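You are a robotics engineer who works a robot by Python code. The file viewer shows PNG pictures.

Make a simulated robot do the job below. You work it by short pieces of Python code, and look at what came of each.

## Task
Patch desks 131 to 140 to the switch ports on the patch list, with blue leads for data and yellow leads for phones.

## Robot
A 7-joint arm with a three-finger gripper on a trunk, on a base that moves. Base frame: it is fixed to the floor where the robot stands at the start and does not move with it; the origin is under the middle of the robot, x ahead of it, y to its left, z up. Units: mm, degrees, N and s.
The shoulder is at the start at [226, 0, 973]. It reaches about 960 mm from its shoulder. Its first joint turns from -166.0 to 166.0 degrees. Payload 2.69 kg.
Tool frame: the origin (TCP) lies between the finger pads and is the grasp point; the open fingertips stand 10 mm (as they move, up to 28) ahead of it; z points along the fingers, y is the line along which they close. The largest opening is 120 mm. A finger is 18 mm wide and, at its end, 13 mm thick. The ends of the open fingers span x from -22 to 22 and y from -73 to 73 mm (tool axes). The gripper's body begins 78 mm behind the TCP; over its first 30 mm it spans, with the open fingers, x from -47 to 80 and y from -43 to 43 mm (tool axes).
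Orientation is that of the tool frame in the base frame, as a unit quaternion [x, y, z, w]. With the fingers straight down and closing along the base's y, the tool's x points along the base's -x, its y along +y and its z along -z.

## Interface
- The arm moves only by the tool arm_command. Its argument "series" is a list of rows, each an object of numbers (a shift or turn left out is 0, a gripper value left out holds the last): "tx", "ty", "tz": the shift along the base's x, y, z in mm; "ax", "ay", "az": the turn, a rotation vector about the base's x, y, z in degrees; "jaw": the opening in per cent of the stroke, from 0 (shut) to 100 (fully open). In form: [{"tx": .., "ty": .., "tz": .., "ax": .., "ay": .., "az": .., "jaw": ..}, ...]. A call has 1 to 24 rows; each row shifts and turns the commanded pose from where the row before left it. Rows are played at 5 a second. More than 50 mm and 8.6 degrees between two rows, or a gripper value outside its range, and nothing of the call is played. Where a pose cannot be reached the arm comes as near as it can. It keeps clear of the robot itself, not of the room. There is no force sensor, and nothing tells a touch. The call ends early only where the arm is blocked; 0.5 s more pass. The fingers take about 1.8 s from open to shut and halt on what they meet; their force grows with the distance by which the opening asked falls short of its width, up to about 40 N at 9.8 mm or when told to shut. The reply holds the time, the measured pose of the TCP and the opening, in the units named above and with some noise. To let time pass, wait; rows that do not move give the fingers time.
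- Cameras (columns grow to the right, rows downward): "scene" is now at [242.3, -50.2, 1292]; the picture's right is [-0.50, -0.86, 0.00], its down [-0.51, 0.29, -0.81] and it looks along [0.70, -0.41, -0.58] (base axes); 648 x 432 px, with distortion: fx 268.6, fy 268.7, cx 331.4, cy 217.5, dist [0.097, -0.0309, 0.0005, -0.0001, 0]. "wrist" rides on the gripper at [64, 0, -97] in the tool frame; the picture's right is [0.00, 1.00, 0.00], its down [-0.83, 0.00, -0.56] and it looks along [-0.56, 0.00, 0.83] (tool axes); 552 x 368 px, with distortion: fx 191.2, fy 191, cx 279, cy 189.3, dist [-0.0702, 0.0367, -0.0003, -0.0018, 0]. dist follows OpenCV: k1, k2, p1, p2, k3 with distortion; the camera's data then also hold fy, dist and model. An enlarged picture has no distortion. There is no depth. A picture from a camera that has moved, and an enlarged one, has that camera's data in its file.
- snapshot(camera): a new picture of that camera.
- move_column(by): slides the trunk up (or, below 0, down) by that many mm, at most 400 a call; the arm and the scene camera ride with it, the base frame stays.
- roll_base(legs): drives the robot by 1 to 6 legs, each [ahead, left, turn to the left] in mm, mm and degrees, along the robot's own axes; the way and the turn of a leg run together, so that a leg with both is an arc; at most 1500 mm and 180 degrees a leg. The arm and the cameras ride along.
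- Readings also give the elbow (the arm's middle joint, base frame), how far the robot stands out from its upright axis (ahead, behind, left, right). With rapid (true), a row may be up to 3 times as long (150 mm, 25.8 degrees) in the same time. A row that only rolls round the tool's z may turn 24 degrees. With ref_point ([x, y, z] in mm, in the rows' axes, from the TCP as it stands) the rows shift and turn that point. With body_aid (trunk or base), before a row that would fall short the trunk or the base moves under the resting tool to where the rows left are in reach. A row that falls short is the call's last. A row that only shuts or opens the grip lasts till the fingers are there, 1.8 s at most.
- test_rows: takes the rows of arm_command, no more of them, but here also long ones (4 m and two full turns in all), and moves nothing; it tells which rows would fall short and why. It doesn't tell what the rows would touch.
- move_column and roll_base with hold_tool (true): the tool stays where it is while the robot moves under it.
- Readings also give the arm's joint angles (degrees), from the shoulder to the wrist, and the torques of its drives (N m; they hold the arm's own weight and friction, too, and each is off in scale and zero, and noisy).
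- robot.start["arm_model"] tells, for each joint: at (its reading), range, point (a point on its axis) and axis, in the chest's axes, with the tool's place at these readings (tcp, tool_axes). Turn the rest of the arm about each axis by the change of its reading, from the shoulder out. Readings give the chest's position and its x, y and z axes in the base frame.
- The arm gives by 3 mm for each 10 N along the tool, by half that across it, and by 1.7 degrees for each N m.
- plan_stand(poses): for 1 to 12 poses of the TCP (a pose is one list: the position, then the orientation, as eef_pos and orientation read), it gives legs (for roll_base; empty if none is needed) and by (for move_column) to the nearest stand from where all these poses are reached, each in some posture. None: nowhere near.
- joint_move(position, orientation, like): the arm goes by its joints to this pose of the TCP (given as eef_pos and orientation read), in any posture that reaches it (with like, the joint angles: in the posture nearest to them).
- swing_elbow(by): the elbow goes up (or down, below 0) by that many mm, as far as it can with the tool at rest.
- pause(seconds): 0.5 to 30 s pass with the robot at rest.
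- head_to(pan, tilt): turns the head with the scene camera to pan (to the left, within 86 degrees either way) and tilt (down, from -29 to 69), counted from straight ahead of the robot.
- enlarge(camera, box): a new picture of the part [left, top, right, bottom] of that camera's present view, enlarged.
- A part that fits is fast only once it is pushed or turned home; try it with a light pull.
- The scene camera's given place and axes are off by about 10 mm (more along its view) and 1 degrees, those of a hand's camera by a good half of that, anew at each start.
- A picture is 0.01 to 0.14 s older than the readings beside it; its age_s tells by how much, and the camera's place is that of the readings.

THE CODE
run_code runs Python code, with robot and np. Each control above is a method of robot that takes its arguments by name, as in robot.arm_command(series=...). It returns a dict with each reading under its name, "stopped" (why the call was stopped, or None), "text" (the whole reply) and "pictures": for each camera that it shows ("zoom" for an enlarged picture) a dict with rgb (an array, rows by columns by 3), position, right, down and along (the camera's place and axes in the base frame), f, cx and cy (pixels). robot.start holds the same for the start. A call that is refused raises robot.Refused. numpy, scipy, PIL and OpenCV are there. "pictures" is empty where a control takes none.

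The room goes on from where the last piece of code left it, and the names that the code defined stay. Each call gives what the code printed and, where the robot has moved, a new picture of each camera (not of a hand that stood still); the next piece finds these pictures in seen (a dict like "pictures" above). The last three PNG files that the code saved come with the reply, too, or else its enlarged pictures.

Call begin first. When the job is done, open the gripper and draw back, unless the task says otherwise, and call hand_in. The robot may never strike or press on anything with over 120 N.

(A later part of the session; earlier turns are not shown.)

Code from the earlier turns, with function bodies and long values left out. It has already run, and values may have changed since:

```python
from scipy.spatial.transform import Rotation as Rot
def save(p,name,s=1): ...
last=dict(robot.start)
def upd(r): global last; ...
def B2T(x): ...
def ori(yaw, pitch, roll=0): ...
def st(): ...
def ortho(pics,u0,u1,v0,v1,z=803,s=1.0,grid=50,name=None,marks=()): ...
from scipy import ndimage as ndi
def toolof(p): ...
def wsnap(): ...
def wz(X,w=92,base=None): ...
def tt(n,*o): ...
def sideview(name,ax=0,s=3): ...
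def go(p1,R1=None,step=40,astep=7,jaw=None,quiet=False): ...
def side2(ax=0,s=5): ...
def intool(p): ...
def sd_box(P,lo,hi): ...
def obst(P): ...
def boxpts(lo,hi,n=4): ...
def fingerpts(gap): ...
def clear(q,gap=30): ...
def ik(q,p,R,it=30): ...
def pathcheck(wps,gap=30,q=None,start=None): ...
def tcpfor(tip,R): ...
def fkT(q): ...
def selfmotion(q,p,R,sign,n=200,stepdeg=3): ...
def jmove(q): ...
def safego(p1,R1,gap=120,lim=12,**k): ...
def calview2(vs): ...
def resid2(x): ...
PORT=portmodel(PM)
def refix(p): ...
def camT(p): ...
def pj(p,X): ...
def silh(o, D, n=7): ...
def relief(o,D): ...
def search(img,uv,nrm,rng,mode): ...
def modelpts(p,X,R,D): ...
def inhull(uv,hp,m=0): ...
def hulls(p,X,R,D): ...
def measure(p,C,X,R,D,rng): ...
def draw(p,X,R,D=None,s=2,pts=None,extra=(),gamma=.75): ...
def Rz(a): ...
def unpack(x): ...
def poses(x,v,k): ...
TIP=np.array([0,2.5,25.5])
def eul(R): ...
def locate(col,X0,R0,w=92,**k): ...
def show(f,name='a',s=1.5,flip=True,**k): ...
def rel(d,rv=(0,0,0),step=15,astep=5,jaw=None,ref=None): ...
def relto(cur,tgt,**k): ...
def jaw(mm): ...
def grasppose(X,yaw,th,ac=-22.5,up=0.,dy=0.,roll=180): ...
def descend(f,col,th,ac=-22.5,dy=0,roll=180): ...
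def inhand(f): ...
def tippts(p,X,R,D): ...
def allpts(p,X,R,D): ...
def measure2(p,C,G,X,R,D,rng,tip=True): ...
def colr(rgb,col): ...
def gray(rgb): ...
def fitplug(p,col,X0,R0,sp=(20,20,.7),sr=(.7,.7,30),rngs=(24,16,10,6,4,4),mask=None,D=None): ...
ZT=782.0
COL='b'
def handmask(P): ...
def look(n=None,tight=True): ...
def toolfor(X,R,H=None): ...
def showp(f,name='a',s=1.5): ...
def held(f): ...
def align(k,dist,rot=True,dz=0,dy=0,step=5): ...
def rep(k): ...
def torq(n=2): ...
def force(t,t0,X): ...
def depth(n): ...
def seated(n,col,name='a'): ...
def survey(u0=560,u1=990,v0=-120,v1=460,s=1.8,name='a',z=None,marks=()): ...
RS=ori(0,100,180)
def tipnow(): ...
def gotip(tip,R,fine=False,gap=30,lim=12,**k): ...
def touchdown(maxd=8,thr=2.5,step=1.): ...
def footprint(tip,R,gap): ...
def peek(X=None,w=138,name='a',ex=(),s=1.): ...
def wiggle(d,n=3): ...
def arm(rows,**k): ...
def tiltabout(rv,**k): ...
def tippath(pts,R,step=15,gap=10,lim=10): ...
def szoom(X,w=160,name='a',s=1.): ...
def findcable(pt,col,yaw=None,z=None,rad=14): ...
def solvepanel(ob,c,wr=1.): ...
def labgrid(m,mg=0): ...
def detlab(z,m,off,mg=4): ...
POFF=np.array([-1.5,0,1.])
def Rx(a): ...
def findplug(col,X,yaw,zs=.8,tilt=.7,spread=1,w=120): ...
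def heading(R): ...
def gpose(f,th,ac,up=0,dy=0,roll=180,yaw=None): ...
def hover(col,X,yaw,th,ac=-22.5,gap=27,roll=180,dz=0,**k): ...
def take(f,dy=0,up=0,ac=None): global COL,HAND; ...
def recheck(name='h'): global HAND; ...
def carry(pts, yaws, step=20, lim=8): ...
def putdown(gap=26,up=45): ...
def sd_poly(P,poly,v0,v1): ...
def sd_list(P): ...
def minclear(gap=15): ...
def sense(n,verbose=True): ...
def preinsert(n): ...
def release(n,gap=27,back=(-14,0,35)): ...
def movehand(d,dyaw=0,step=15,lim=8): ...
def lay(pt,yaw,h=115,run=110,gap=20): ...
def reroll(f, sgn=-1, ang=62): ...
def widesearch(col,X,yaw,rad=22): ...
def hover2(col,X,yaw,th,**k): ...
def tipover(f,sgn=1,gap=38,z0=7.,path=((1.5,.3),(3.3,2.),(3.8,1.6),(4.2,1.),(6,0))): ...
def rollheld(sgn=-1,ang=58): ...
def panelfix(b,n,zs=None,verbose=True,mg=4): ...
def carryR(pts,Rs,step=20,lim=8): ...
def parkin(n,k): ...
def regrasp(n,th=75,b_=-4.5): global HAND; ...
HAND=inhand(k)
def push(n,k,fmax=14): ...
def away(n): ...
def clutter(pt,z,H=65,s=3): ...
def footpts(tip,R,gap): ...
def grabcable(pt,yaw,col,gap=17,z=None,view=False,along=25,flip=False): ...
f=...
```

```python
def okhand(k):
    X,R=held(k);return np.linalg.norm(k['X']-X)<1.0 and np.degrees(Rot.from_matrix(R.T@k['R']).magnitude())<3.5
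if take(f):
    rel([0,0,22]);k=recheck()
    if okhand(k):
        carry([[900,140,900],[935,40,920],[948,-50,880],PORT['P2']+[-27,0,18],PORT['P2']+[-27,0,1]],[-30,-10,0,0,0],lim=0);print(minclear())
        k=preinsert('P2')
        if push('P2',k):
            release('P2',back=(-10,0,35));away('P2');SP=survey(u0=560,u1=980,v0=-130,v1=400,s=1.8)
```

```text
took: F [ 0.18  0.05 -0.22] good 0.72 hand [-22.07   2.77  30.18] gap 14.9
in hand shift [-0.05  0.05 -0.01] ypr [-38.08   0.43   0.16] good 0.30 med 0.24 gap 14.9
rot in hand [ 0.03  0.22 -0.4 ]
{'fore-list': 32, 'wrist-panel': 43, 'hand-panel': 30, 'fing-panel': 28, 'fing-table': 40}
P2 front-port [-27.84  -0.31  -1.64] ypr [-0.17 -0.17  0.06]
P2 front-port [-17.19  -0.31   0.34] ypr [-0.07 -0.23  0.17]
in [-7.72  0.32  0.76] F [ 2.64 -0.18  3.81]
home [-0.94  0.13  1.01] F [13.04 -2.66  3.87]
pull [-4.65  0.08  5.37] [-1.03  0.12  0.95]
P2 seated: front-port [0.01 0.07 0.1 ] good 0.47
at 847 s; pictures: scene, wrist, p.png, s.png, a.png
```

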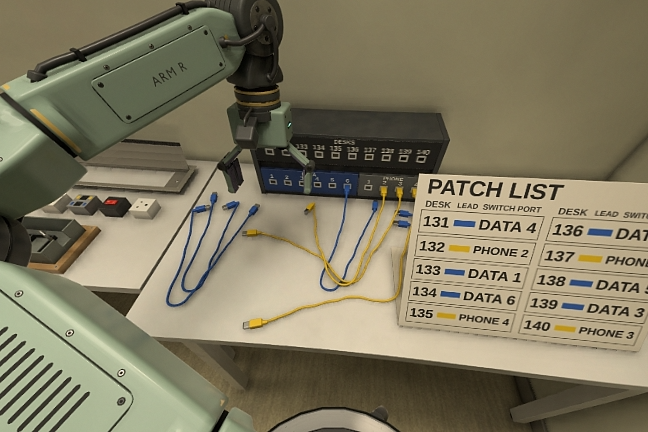

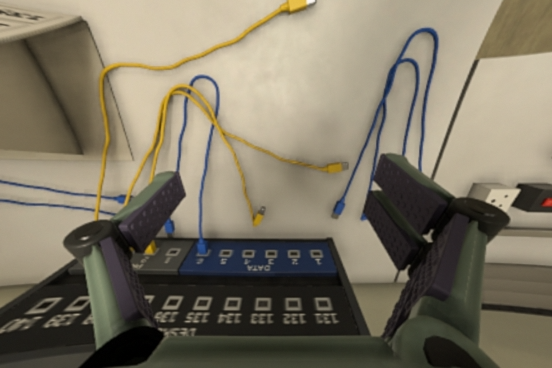

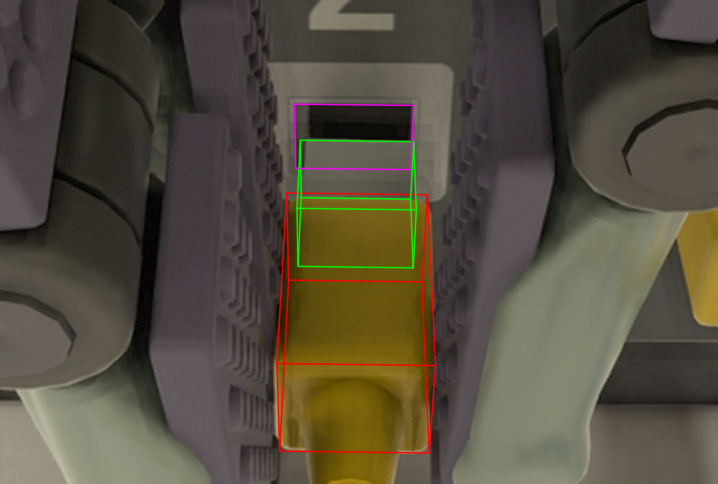

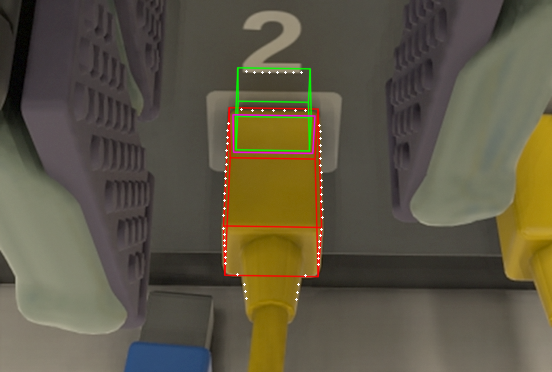

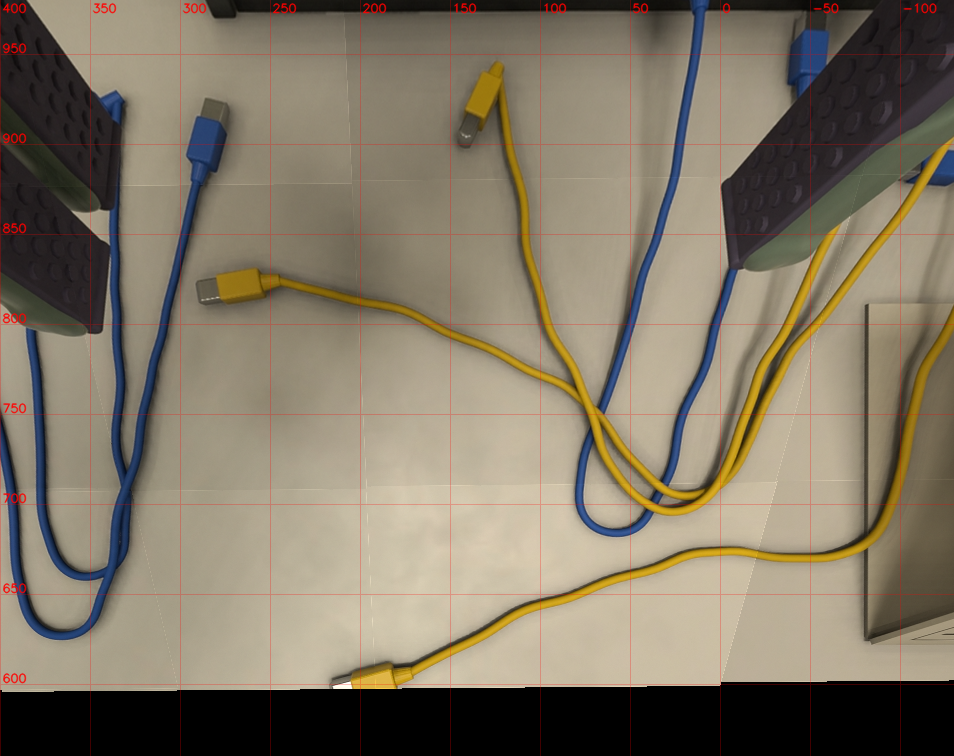

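```python
BIAS={'y':.9,'b':.3};CAMT=np.array([65.14,3.36,-93.89])
def debias():
    global HAND
    d=HAND[0]-CAMT;HAND=(HAND[0]+BIAS[COL]*d/np.linalg.norm(d),HAND[1])
tippath([[850,110,900]],ori(10,90,180),step=40,gap=90)
if grabcable([845,108],10,'y'):
    tippath([[840,108,850],[790,170,880],[700,230,880],[625,250,860],[625,195,787]],[ori(y,90,180) for y in(10,45,80,100,100)],step=14);jaw(20);rel([0,0,60])
    tippath([[740,170,975]],RS,step=40,gap=30);jaw(120);SP=survey(u0=560,u1=900,v0=-100,v1=420,s=1.8)
```

```text
cable (np.float64(3.4660114398330535), array([845.51, 106.99]), np.float64(7.114602444240887), np.float64(5.777086511376361))
touch after 6.0 F [-0.04  0.57 -5.69] tip [847.32 106.63 781.25]
gap 3.0
at 879 s; pictures: scene, wrist, a.png
```

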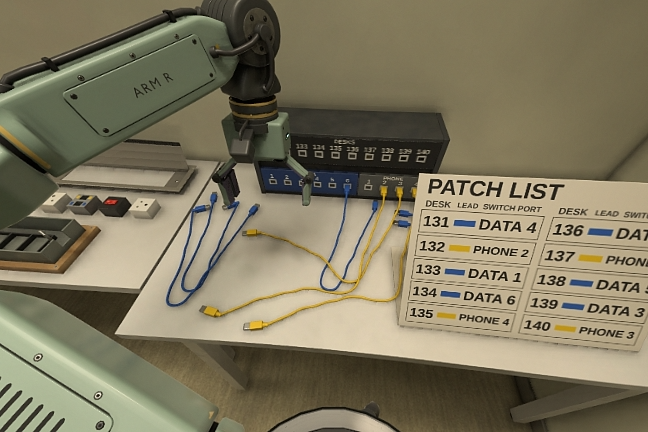

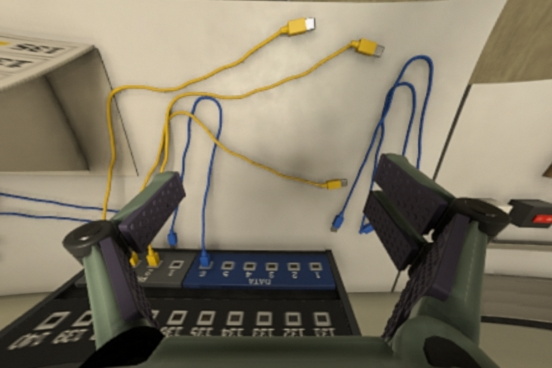

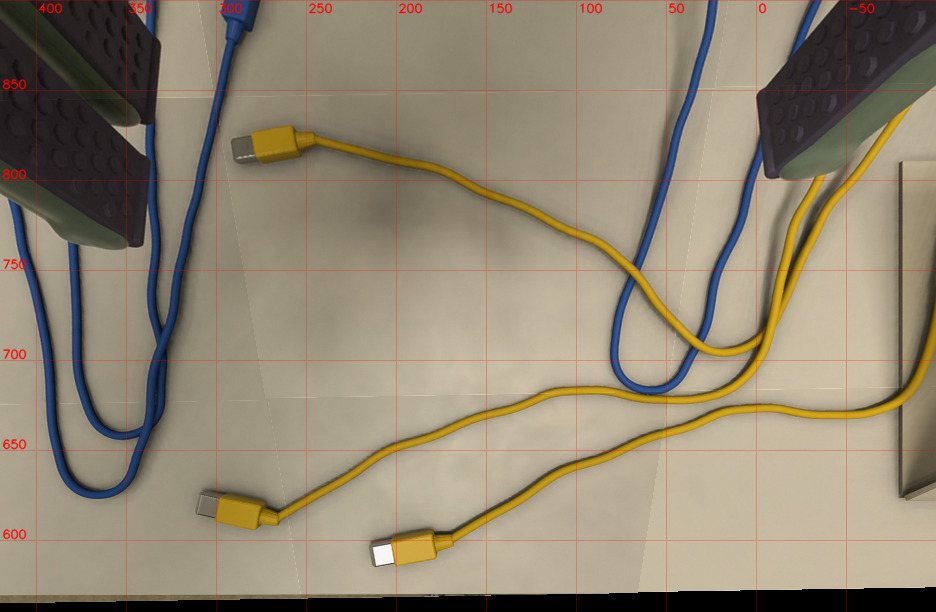

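```python
tippath([[800,260,900]],ori(80,90,180),step=40,gap=90)
f=hover2('y',[818,280],97,90,ac=-11.5,gap=26)
if f['good']>.5 and take(f):
    carry([[810,282,820],[680,285,820],[678,285,794]],[97,97,97]);putdown()
    tippath([[800,330,900],[880,360,880]],[ori(110,90,180),ori(125,90,180)],step=40,gap=60)
    f=hover2('b',[908,364],127,90,ac=-10,gap=25)
```

```text
found [818.93 274.57 787.75] ypr [99.82  0.25  0.12] good flat 0.76 side 0.35
took: F [ 0.09 -0.05  0.26] good 0.77 hand [-10.87   2.73  20.78] gap 14.6
touch after 6.0 F [ 0.47 -0.13 -3.26] tip [676.79 274.52 782.99]
UNSAFE {'hand-panel': 6} [ -63.  103.   96.   63. -104.  -90. -126.] 0.0
Traceback (most recent call last):
  File "code106", line 7, in <module>
    f=hover2('b',[908,364],127,90,ac=-10,gap=25)
  File "code92", line 14, in hover2
    f=hover(col,X,yaw,th,**k)
  File "code68", line 21, in hover
    if np.linalg.norm((p-p1)[:2])>25 or Rot.from_matrix(R@R1.T).magnitude()>.3: safego(p1+[0,0,max(0,min(50,p[2]-p1[2]))],R1,gap=gap+10,jaw=gap/1.2,lim=8)
                                                                                ~~~~~~^^^^^^^^^^^^^^^^^^^^^^^^^^^^^^^^^^^^^^^^^^^^^^^^^^^^^^^^^^^^^^^^^^^^
  File "code31", line 4, in safego
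    if (w and min(w.values())<lim) or e>.01: print('UNSAFE',w,q,e);raise RuntimeError('unsafe')
                                                                   ^^^^^^^^^^^^^^^^^^^^^^^^^^^^
RuntimeError: unsafe
at 902 s; pictures: scene, wrist, h.png
```

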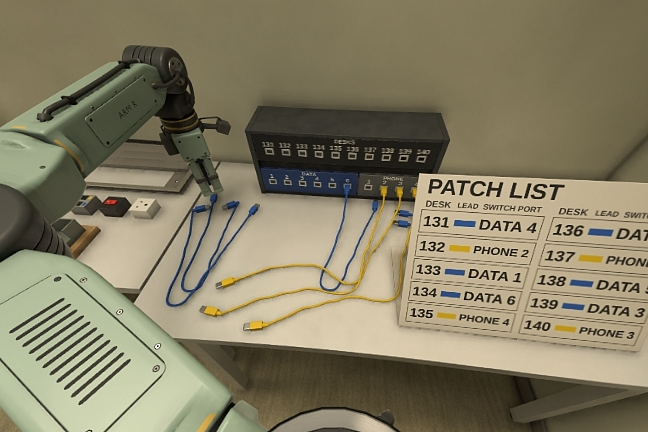

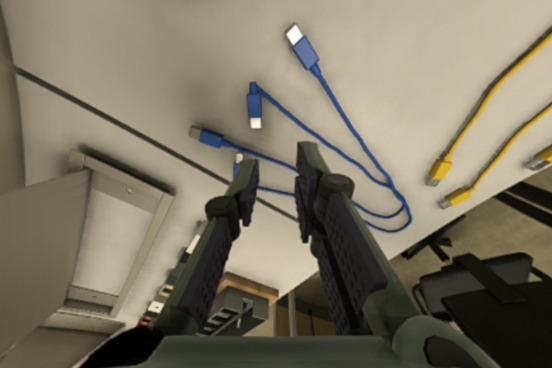

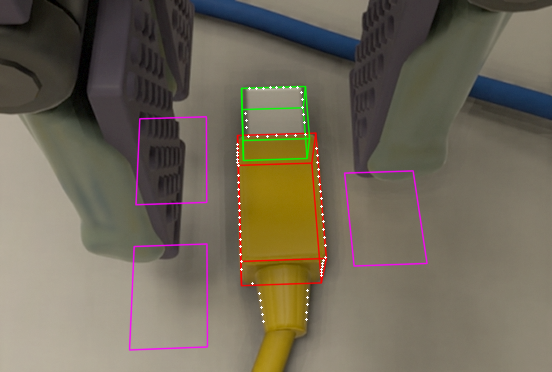

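```python
tippath([[880,370,880],[890,370,870]],[ori(40,90,180),ori(-50,90,180)],step=40,gap=60)
f=hover2('b',[908,364],127,90,ac=-4,gap=22,roll=0)
```

```text
found [909.71 362.29 787.42] ypr [125.88  -0.08   0.06] good flat 0.66 side 0.30
at 911 s; pictures: scene, wrist, h.png
```

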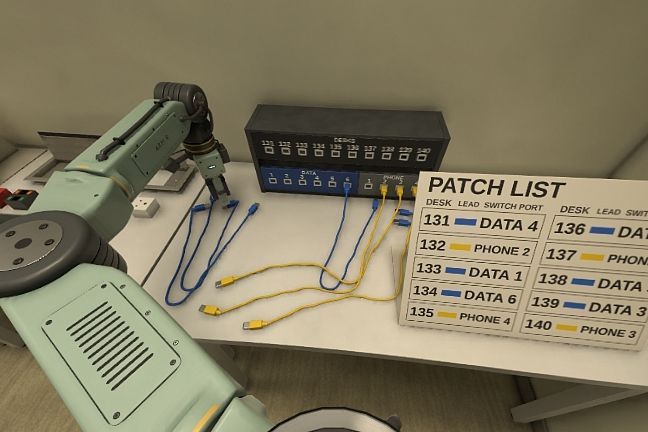

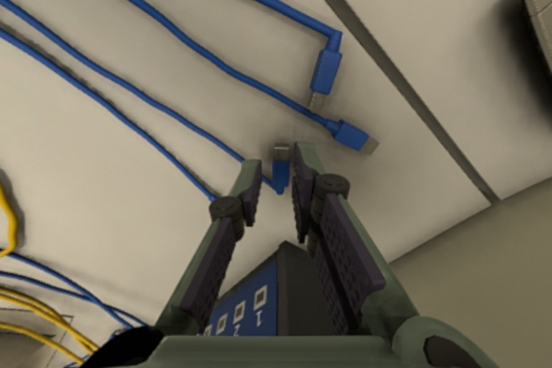

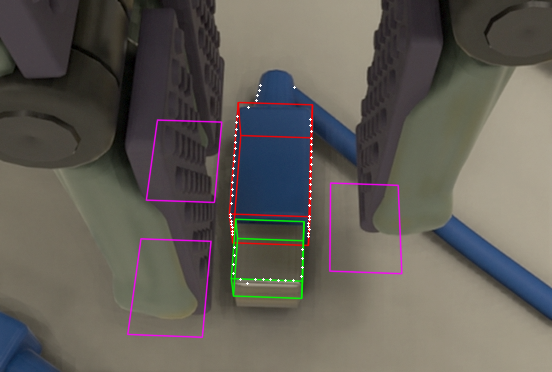

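```python
def pluglow(n,via,yaws):
    rel([0,0,22]);k=recheck()
    if not okhand(k): print('moved in hand');return False
    debias();carry(via+[PORT[n]+[-27,0,18],PORT[n]+[-27,0,1]],list(yaws)+[0,0],lim=0);print(minclear())
    k=preinsert(n)
    if not push(n,k): return False
    release(n,back=(-10,0,35));away(n);return True
if take(f,ac=-4):
    carry([[905,360,810],[915,345,810],[935,340,810],[935,340,793]],[126,60,0,0]);putdown()
    tippath([[880,345,870],[880,345,871]],[ori(-90,90,180),ori(-10,85,180)],step=40,gap=40)
    f=hover2('b',[932,340],0,77,gap=26)
```

```text
took: F [ 0.24  0.11 -5.55] good 0.42 hand [ 5.04  2.57 21.47] gap 14.7
UNSAFE {'wrist-panel': 22, 'hand-panel': 19, 'fing-panel': 37} [-65.  91.  86.  73. -87. -93. 168.] 0.076
Traceback (most recent call last):
  File "code108", line 10, in <module>
    carry([[905,360,810],[915,345,810],[935,340,810],[935,340,793]],[126,60,0,0]);putdown()
    ~~~~~^^^^^^^^^^^^^^^^^^^^^^^^^^^^^^^^^^^^^^^^^^^^^^^^^^^^^^^^^^^^^^^^^^^^^^^^
  File "code68", line 47, in carry
    return tippath([t[0]+t[1]@TIP for t in T],[t[1] for t in T],step=step,gap=15,lim=lim)
  File "code57", line 5, in tippath
    if (w and min(w.values())<lim) or e>.01: print('UNSAFE',w,q,e);raise RuntimeError('unsafe')
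                                                                   ^^^^^^^^^^^^^^^^^^^^^^^^^^^^
RuntimeError: unsafe
at 917 s; pictures: scene, wrist, 1815_zoom.png, 1820_zoom.png
```

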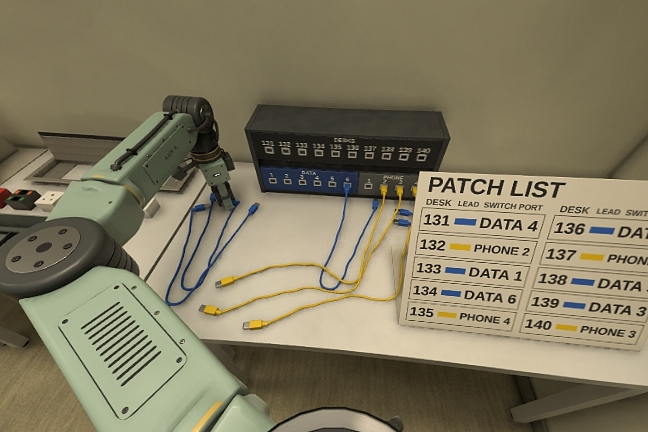

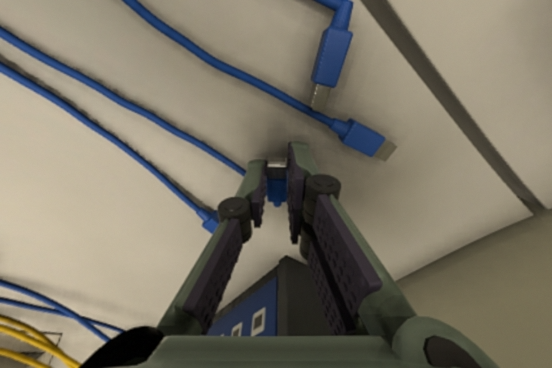

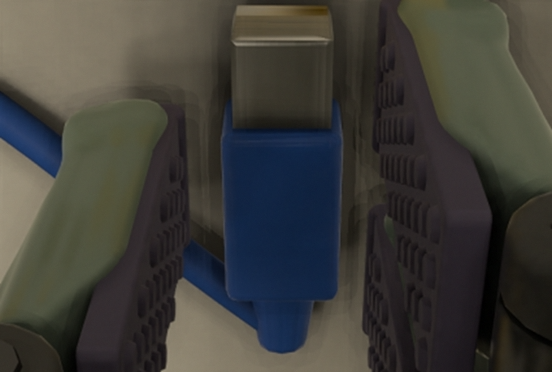

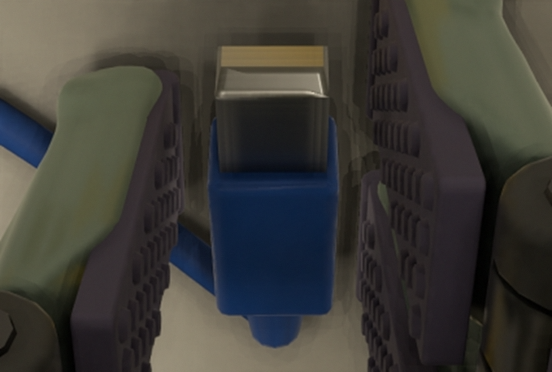

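```python
carry([[905,360,810],[915,350,810],[932,348,810],[932,348,795]],[126,60,18,18]);putdown()
tippath([[880,345,870],[880,345,871]],[ori(-80,90,180),ori(5,85,180)],step=40,gap=40)
f=hover2('b',[930,348],15,77,gap=26)
```

```text
touch after 4.5 F [ 0.29  0.04 -3.6 ] tip [925.95 346.94 783.9 ]
found [929.08 351.14 787.54] ypr [12.94 -0.39  0.43] good flat 0.81 side 0.33
at 940 s; pictures: scene, wrist, h.png
```

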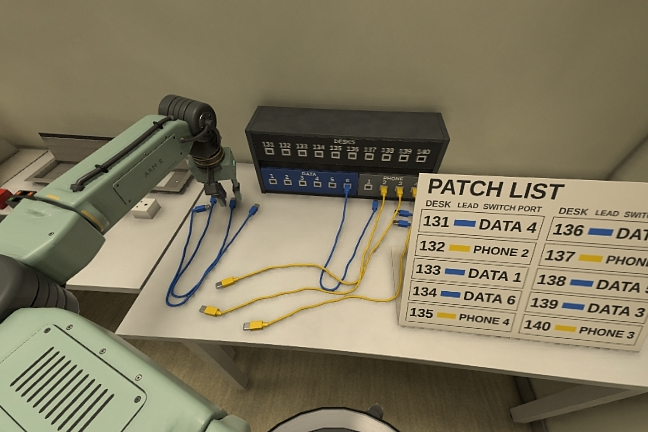

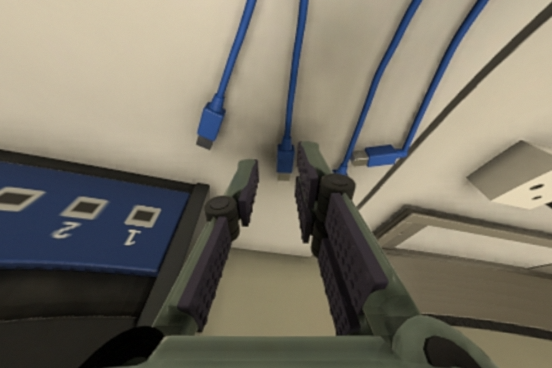

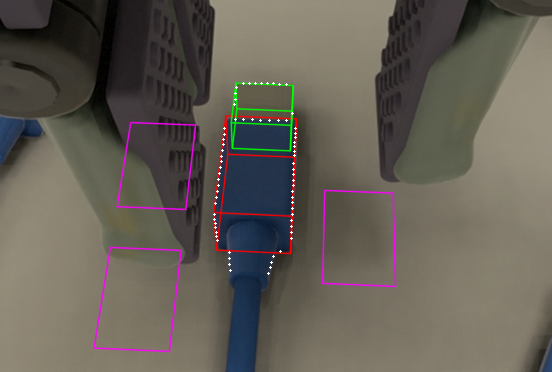

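```python
rel([0,0,15]);f=hover2('b',[911,283],-12,77,gap=26)
if not f['side'] and f['good']>.55 and take(f) and pluglow('D2',[[925,240,850]],[-5]):
    f=hover2('b',[929,351],13,77,gap=26)
    if not f['side'] and f['good']>.55 and take(f) and pluglow('D1',[[935,300,855]],[5]):
        SP=survey(u0=560,u1=1000,v0=-100,v1=470,s=1.6)
```

```text
found [910.33 283.55 787.05] ypr [-13.21   0.06  -0.05] good flat 0.81 side 0.31
took: F [-0.58 -0.42 -1.86] good 0.60 hand [-22.07   2.16  30.6 ] gap 15.1
in hand shift [0.92 0.13 0.93] ypr [-13.12   0.09  -0.26] good 0.30 med 0.31 gap 15.1
rot in hand [-0.14  0.06 -0.08]
moved in hand
at 950 s; pictures: scene, wrist, h.png
```

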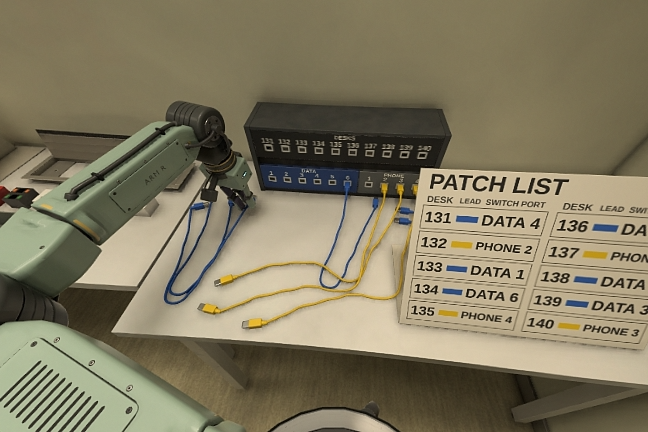

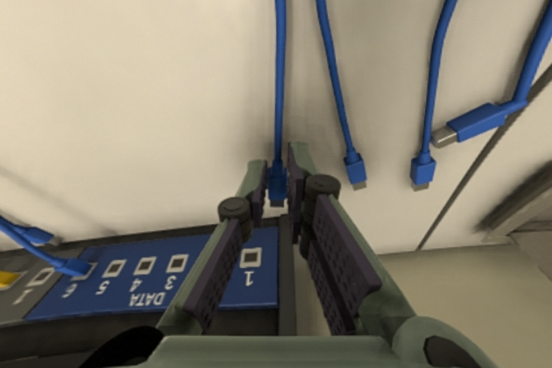

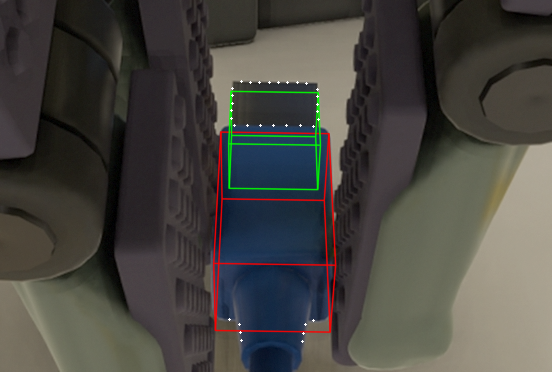

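```python
def confirm(lift=22):
    global HAND
    if lift: rel([0,0,lift])
    k=recheck();X,R=held(k);d=np.linalg.norm(k['X']-X);a=np.degrees(Rot.from_matrix(R.T@k['R']).magnitude())
    if d>2.6 or a>4.5 or k['good']<.18: print('moved in hand');return False
    if d>.4: HAND=(inhand(k)[0],HAND[1])
    debias();return True
def pluglow(n,via,yaws,lift=22):
    if not confirm(lift): return False
    carry(via+[PORT[n]+[-27,0,18],PORT[n]+[-27,0,1]],list(yaws)+[0,0],lim=0);print(minclear())
    k=preinsert(n)
    if not push(n,k): return False
    release(n,back=(-10,0,35));away(n);return True
if pluglow('D2',[[925,240,850]],[-5],lift=0):
    f=hover2('b',[929,351],13,77,gap=26)
    if not f['side'] and f['good']>.55 and take(f) and pluglow('D1',[[935,300,855]],[5]):
        SP=survey(u0=560,u1=1000,v0=-100,v1=470,s=1.6)
```

```text
in hand shift [0.91 0.14 0.94] ypr [-13.13   0.1   -0.24] good 0.30 med 0.22 gap 15.1
rot in hand [-0.11  0.07 -0.09]
{'wrist-panel': 45, 'hand-panel': 31, 'fing-panel': 30, 'fing-table': 42}
D2 front-port [-29.06  -0.85  -1.01] ypr [-0.39 -0.14 -0.1 ]
D2 front-port [-17.06   0.84  -0.  ] ypr [ 0.07 -0.1  -0.21]
D2 front-port [-15.95  -0.05  -0.1 ] ypr [ 0.04 -0.17 -0.11]
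in [-8.69  0.41  0.05] F [ 3.65 -0.53 -0.2 ]
home [0.03 0.41 0.23] F [14.23 -0.64  0.05]
pull [-2.51 -1.67  0.56] [-0.09  0.42  0.14]
D2 seated: front-port [0.03 0.18 0.08] good 0.39
found [930.26 354.29 788.08] ypr [19.92 -0.09 -0.07] good flat 0.19 side 0.18
retry at [972.34 363.47] 18.396752515953892
found [973.81 363.46 787.3 ] ypr [20.31 -0.4  -0.  ] good flat 0.80 side 0.31
took: F [-0.   -0.13  0.44] good 0.77 hand [-22.49   2.86  30.55] gap 14.7
in hand shift [ 0.47 -0.02 -0.31] ypr [19.91 -1.08 -0.59] good 0.31 med 0.37 gap 14.7
rot in hand [-0.51 -0.13 -0.29]
{'wrist-panel': 39, 'hand-panel': 26, 'fing-panel': 28, 'fing-table': 42}
D1 front-port [-28.01  -0.74  -2.47] ypr [-0.2   0.01 -0.05]
D1 front-port [-17.41   0.4    0.22] ypr [-0.22  0.15 -0.08]
D1 front-port [-16.36   0.5    0.14] ypr [-0.25  0.13 -0.15]
in [-7.85  0.22  0.36] F [ 2.69 -1.1   0.65]
home [-0.    0.64  0.26] F [12.37  1.23 -4.3 ]
pull [-4.83 -1.   -2.4 ] [-0.11  0.63  0.14]
D1 seated: front-port [0.06 0.42 0.1 ] good 0.41
at 1016 s; pictures: scene, wrist, p.png, s.png, a.png
```

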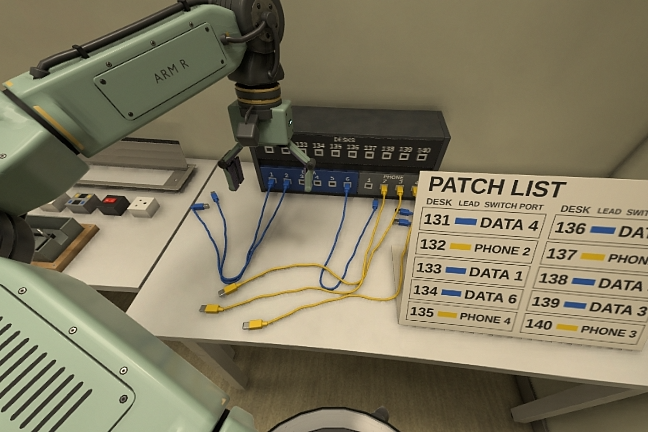

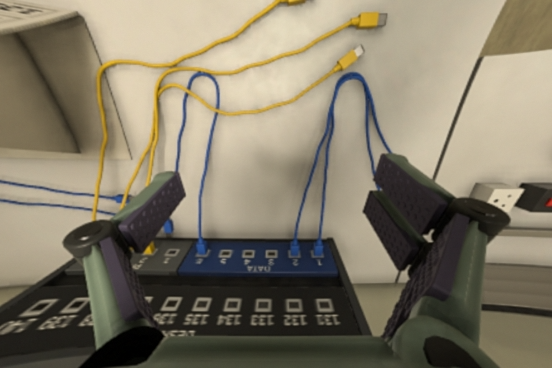

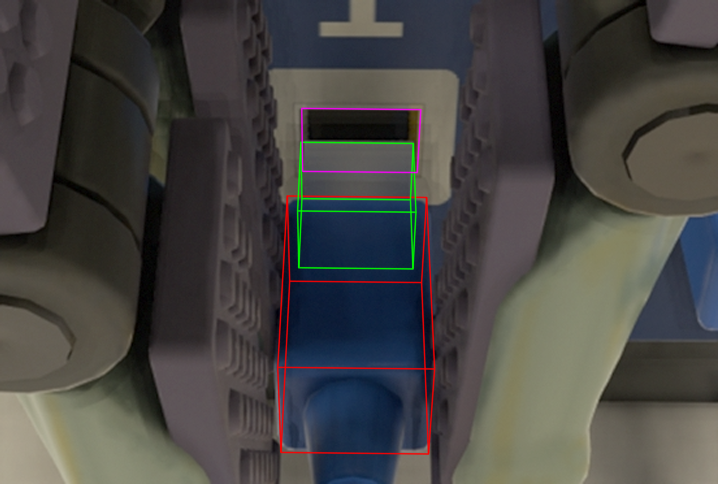

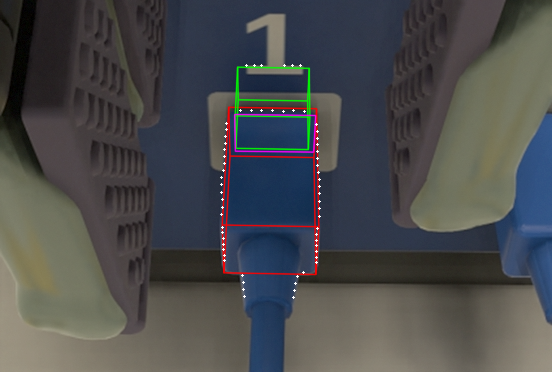

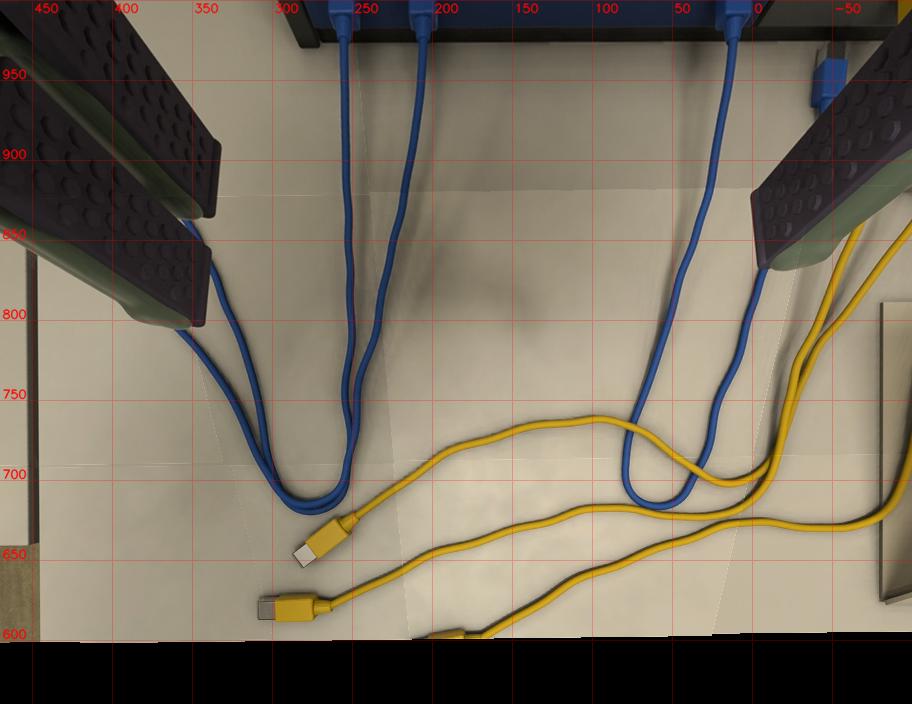

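```python
safego([820,120,1140],ori(0,75,180));print(minclear());st()
def fkpath(dv):
    return min(min(d.min()-r for d in obst(P+[60,s*dv,0]).values()) for s in np.linspace(0,1,8) for P,r in ((fkT(last['joint angles'])[2][1:],65),))
print(fkpath(-270))
r=upd(robot.roll_base(legs=[[60,-270,0]]));print(r['robot x, y, heading'],B2T(r['chest position']),minclear());st()
def relocalize(n='P1'):
    global POFF
    robot.pause(seconds=.5);d=panelfix(wsnap(),n,mg=9)
    if d is not None: POFF=d.copy()
safego([800,-20,1110],ori(0,70,180));relocalize();st()
```

```text
{}
t 1017.0 pos [ 820.32  121.37 1143.  ] z [ 0.26  0.   -0.97] x [-0.97  0.01 -0.26] gap 120.1 q [-72.3, 117.1, 59.6, 98.2, -113.8, -100.6, -37.1] elb [ 490.89  306.58 1213.7 ]
199.73730007715926
[86.7, -305.6, -23.2] [ 326.63 -250.01 1033.  ] {}
t 1019.8 pos [ 879.15 -148.94 1141.6 ] z [ 0.26  0.   -0.97] x [-0.97  0.01 -0.26] gap 120.1 q [-72.4, 117.1, 59.6, 98.2, -113.8, -100.6, -37.1] elb [ 550.77   37.36 1216.  ]
panel d [-0.89 -1.    0.93 -0.01 -0.27  0.12] ['LD6', 'P1', 'LP1', 'LP2', '137', 'L137', '138', 'L138', '139', 'L139', '140', 'L140', 'P1', 'LP1', 'LP2', 'LP3', 'LP4', '133', '134', 'L134', '135', 'L135', '136', 'L136', '137', 'L137', '138', 'LD2', 'D3', 'LD3', 'D4', 'LD4', 'D5', 'LD5', 'LD6', 'P1', 'LP1', 'LP2'] err 0.32 0.11
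t 1021.7 pos [ 800.68  -21.53 1111.8 ] z [ 0.34  0.   -0.94] x [-0.94  0.   -0.34] gap 120.1 q [-93.2, 104.1, 52.1, 108.4, -109.4, -101.5, -24.4] elb [ 434.88   94.04 1143.6 ]
at 1022 s; pictures: scene, wrist, 2055_zoom.png, 2056_zoom.png, 2057_zoom.png
```

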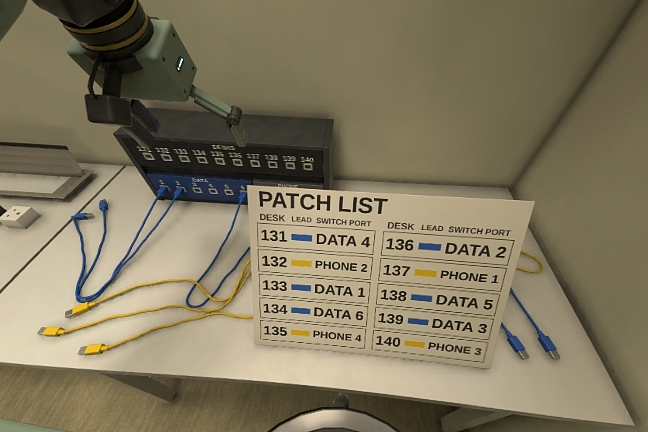

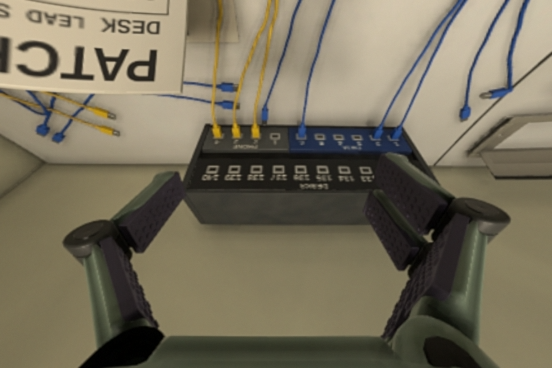

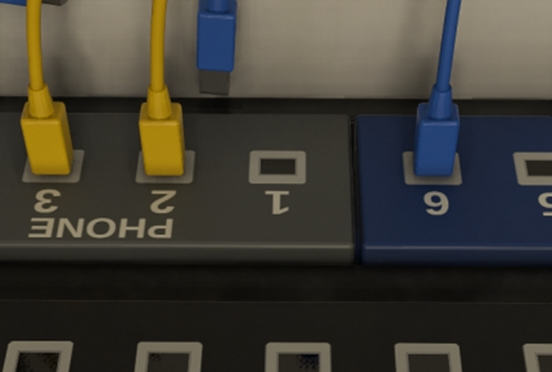

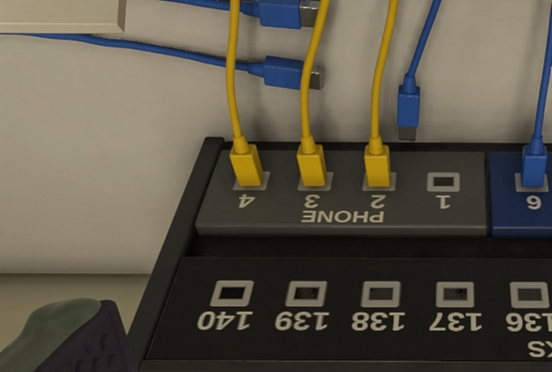

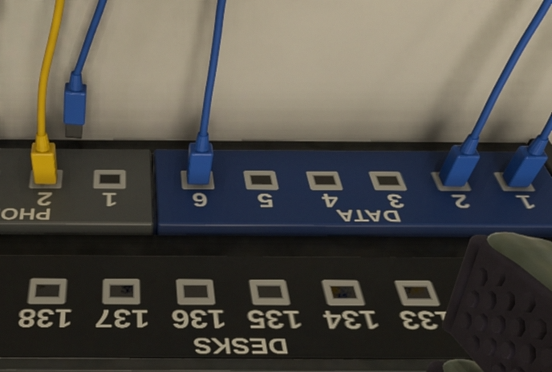

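```python
tippath([[900,-100,1100],[930,-300,1050],[930,-440,960]],[ori(-40,85,180),ori(-90,92,180),ori(-90,100,180)],step=35,gap=120,lim=20);print(minclear(120));st()
SP=survey(u0=800,u1=1080,v0=-710,v1=-250,s=2.6)
```

```text
{}
t 1028.2 pos [ 926.12 -443.37  982.4 ] z [-0.    0.17 -0.99] x [-0.    0.99  0.17] gap 120.1 q [-19.8, 109.5, 84.1, 84.3, -105.1, -106.4, 23.9] elb [ 756.27 -171.32 1156.9 ]
at 1029 s; pictures: scene, wrist, a.png
```

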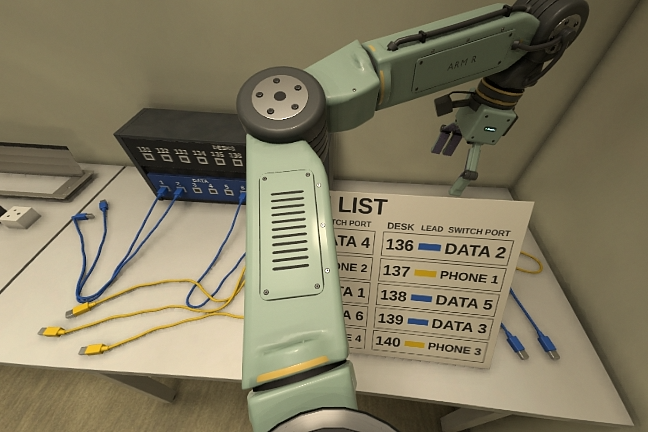

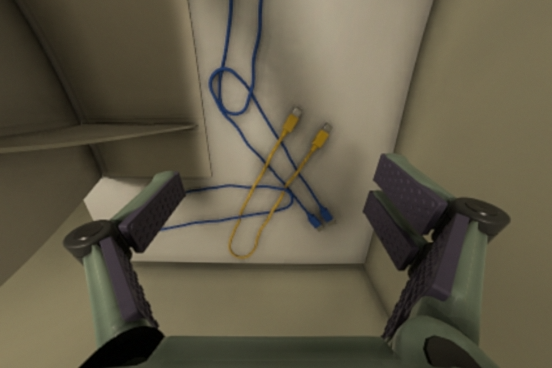

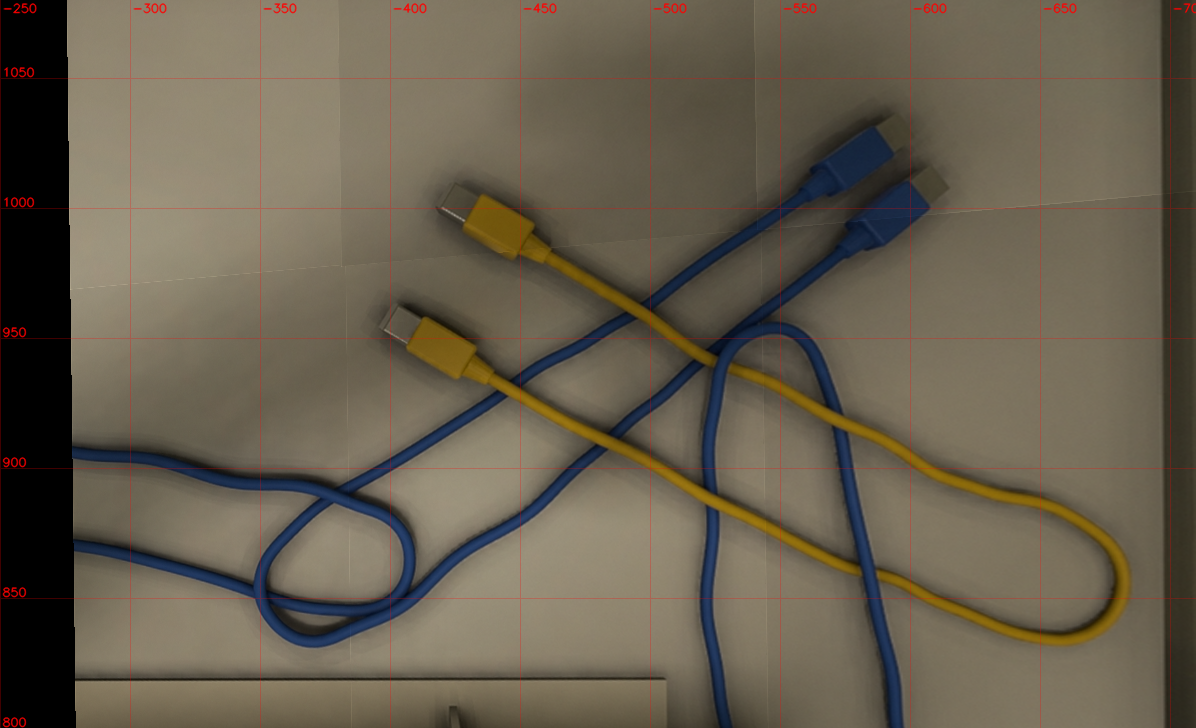

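```python
def sd_list(P):
    T3=[[615,783],[812,783],[780,1043]]
    return np.min([sd_poly(P,[[612,783],[634,783],[785,1040],[771,1045]],-514,-81),sd_poly(P,T3,-185,-155),sd_poly(P,T3,-437,-410),sd_box(P,[613,-514,780],[818,-81,786])],0)
def obst(P):
    return dict(list=sd_list(P),panel=sd_box(P,[975,-196,780],[1115,284,984]),wall=np.minimum(1112-P[:,0],P[:,1]+702),table=sd_box(P,[567,-707,740],[1112,1500,ZT]))
def bright(im,g=.6): return (255*(im/255.)**g).astype(np.uint8)
b=wsnap();i1=ortho([wz([862,-378,ZT+5],92,base=b)],822,905,-425,-335,z=ZT+5,s=6,grid=0);i2=ortho([b,wz([915,-545,ZT+5],110,base=b)],845,969.5,-605,-480,z=ZT+5,s=4,grid=0)
save(bright(np.hstack([i1[:498],i2[:498]])),'a')
```

```text
at 1029 s; pictures: a.png
```

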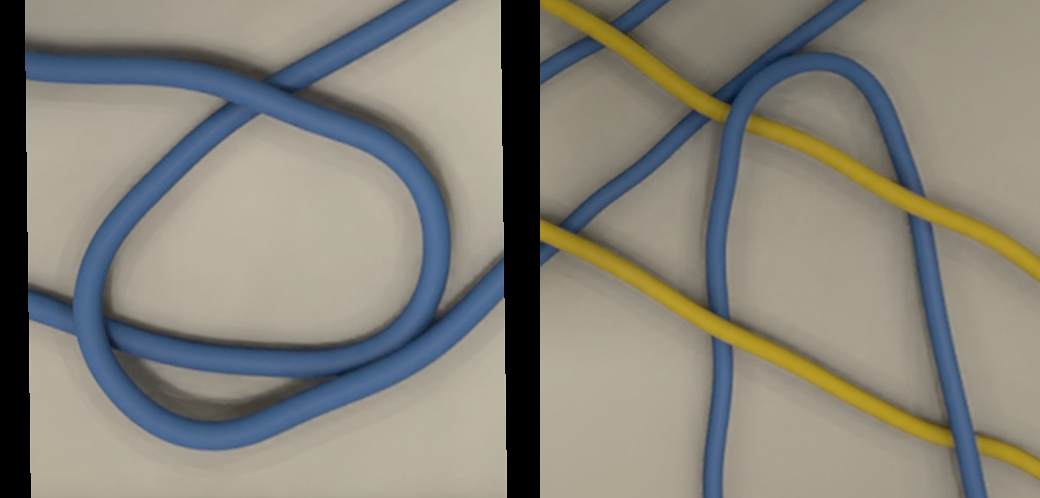

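```python
def tl_(yaw,phi,az=0): return Rot.from_rotvec(Rz(az)@[0,-phi,0],degrees=True).as_matrix()@ori(yaw,90,180)
wps=[([930,-380,960],tl_(-10,0)),([910,-335,900],tl_(82,0)),([896,-335,783],tl_(82,0))]
print(pathcheck([(np.array(t)-R@TIP,R) for t,R in wps],gap=85))
r=upd(robot.swing_elbow(by=80));st()
print(pathcheck([(np.array(t)-R@TIP,R) for t,R in wps],gap=85))
```

```text
({'fore-list': 10, 'fing-list': 18, 'fing-table': -1}, array([ -41.,  113.,  107.,  108., -109.,  -68., -142.]), 0.0)
t 1029.7 pos [ 925.99 -443.32  982.7 ] z [-0.    0.17 -0.99] x [-0.    0.99  0.17] gap 120.1 q [-19.2, 123.5, 100.1, 84.2, -119.8, -93.5, 29.4] elb [ 726.41 -184.91 1226.4 ]
({'fore-list': 14, 'fing-list': 18, 'fing-table': -1}, array([ -40.,  117.,  110.,  108., -111.,  -65., -141.]), 0.0)
at 1030 s; pictures: scene, wrist
```

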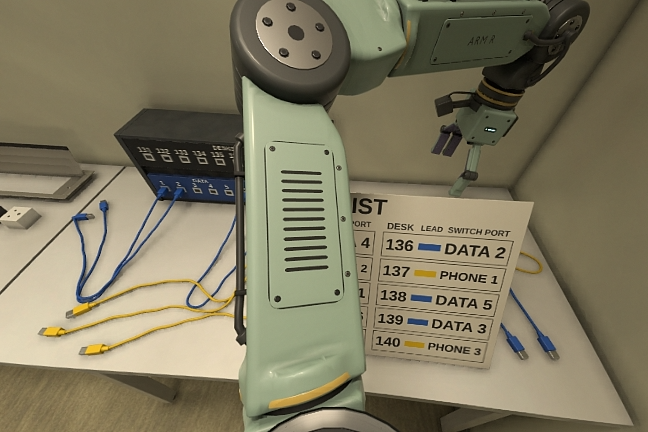

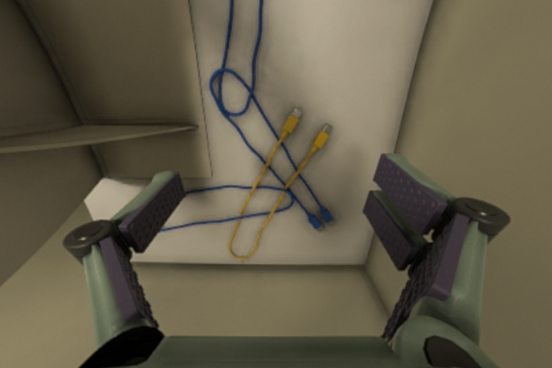

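```python
import inspect
st()
```

```text
t 1029.7 pos [ 925.99 -443.32  982.7 ] z [-0.    0.17 -0.99] x [-0.    0.99  0.17] gap 120.1 q [-19.2, 123.5, 100.1, 84.2, -119.8, -93.5, 29.4] elb [ 726.41 -184.91 1226.4 ]
at 1030 s; pictures: none, as the robot has not moved
```

```python
p=survey(640,1110,-702,-40,s=1.6)
from PIL import Image
Image.fromarray(robot.snapshot(camera='scene')['pictures']['scene']['rgb']).save('sc.png')
```

```text
at 1030 s; pictures: scene, wrist, a.png, sc.png
```

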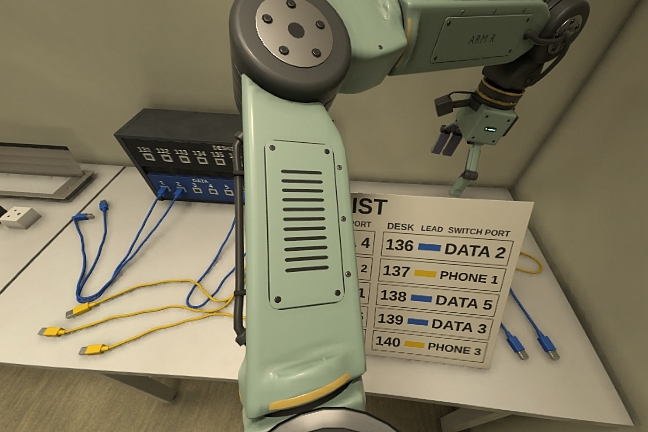

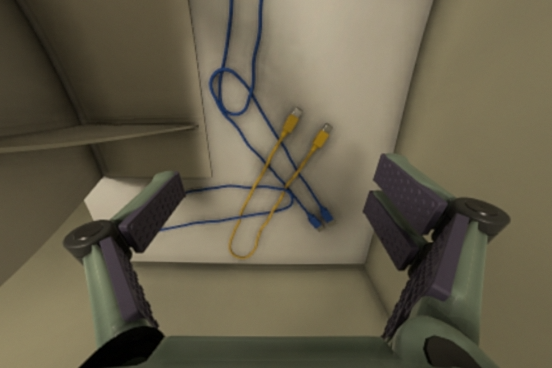

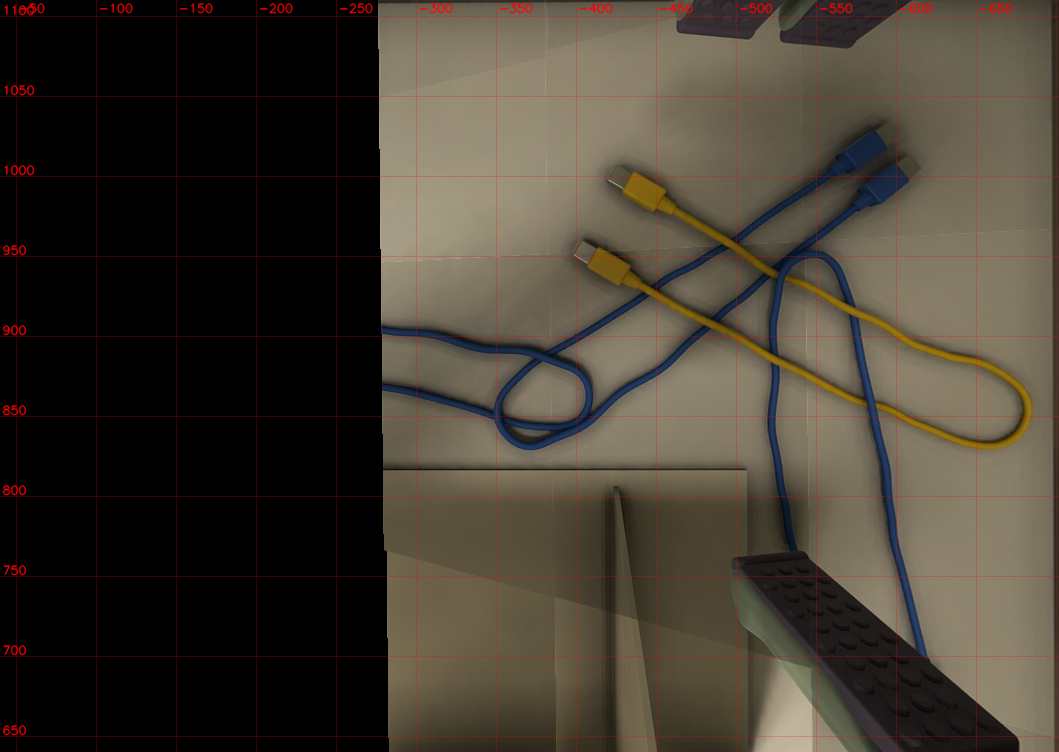

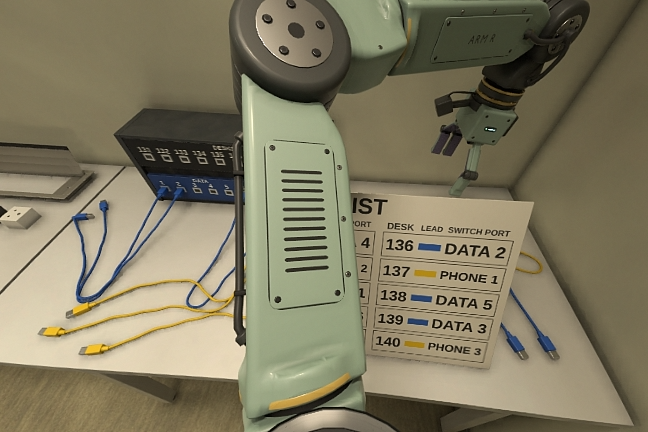

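```python
R1=ori(0,90,180);R2=ori(82,90,180)
W=[(np.array([930,-420,960.])-R1@TIP,R1),(np.array([900,-340,920.])-R2@TIP,R2),(np.array([896,-335,ZT+4.])-R2@TIP,R2)]
for i in range(1,4): print(pathcheck(W[:i],gap=85))
print(minclear())
```

```text
({}, array([ -29.,  124.,   97.,   89., -124.,  -85.,  -57.]), 0.0)
({}, array([ -44.,  124.,   95.,  103., -122.,  -79., -136.]), 0.0)
({'fore-list': 13, 'fing-list': 18, 'fing-table': 2}, array([ -40.,  115.,  108.,  108., -110.,  -67., -142.]), 0.0)
{}
at 1030 s; pictures: none, as the robot has not moved
```

```python
go(W[0][0],R1,jaw=50);go(W[1][0],R2);print(minclear());
gotip([896,-335,ZT+50],R2,gap=65,lim=8);st();print(minclear());print(pathcheck([W[2]],gap=20))
szoom([800,-280,1050],w=260)
```

```text
{}
t 1037.1 pos [ 898.97 -336.19  858.3 ] z [-0.    0.01 -1.  ] x [-0.14 -0.99 -0.01] gap 60.1 q [-43.8, 104.0, 91.3, 107.1, -102.9, -85.2, -144.6] elb [ 702.1   -36.14 1118.6 ]
{'fore-list': 10}
({'upper-list': 30, 'fore-list': -21, 'fing-table': 3}, array([ -44.,  101.,   96.,  108.,  -98.,  -81., -145.]), 0.0)
at 1037 s; pictures: scene, wrist, a.png
```

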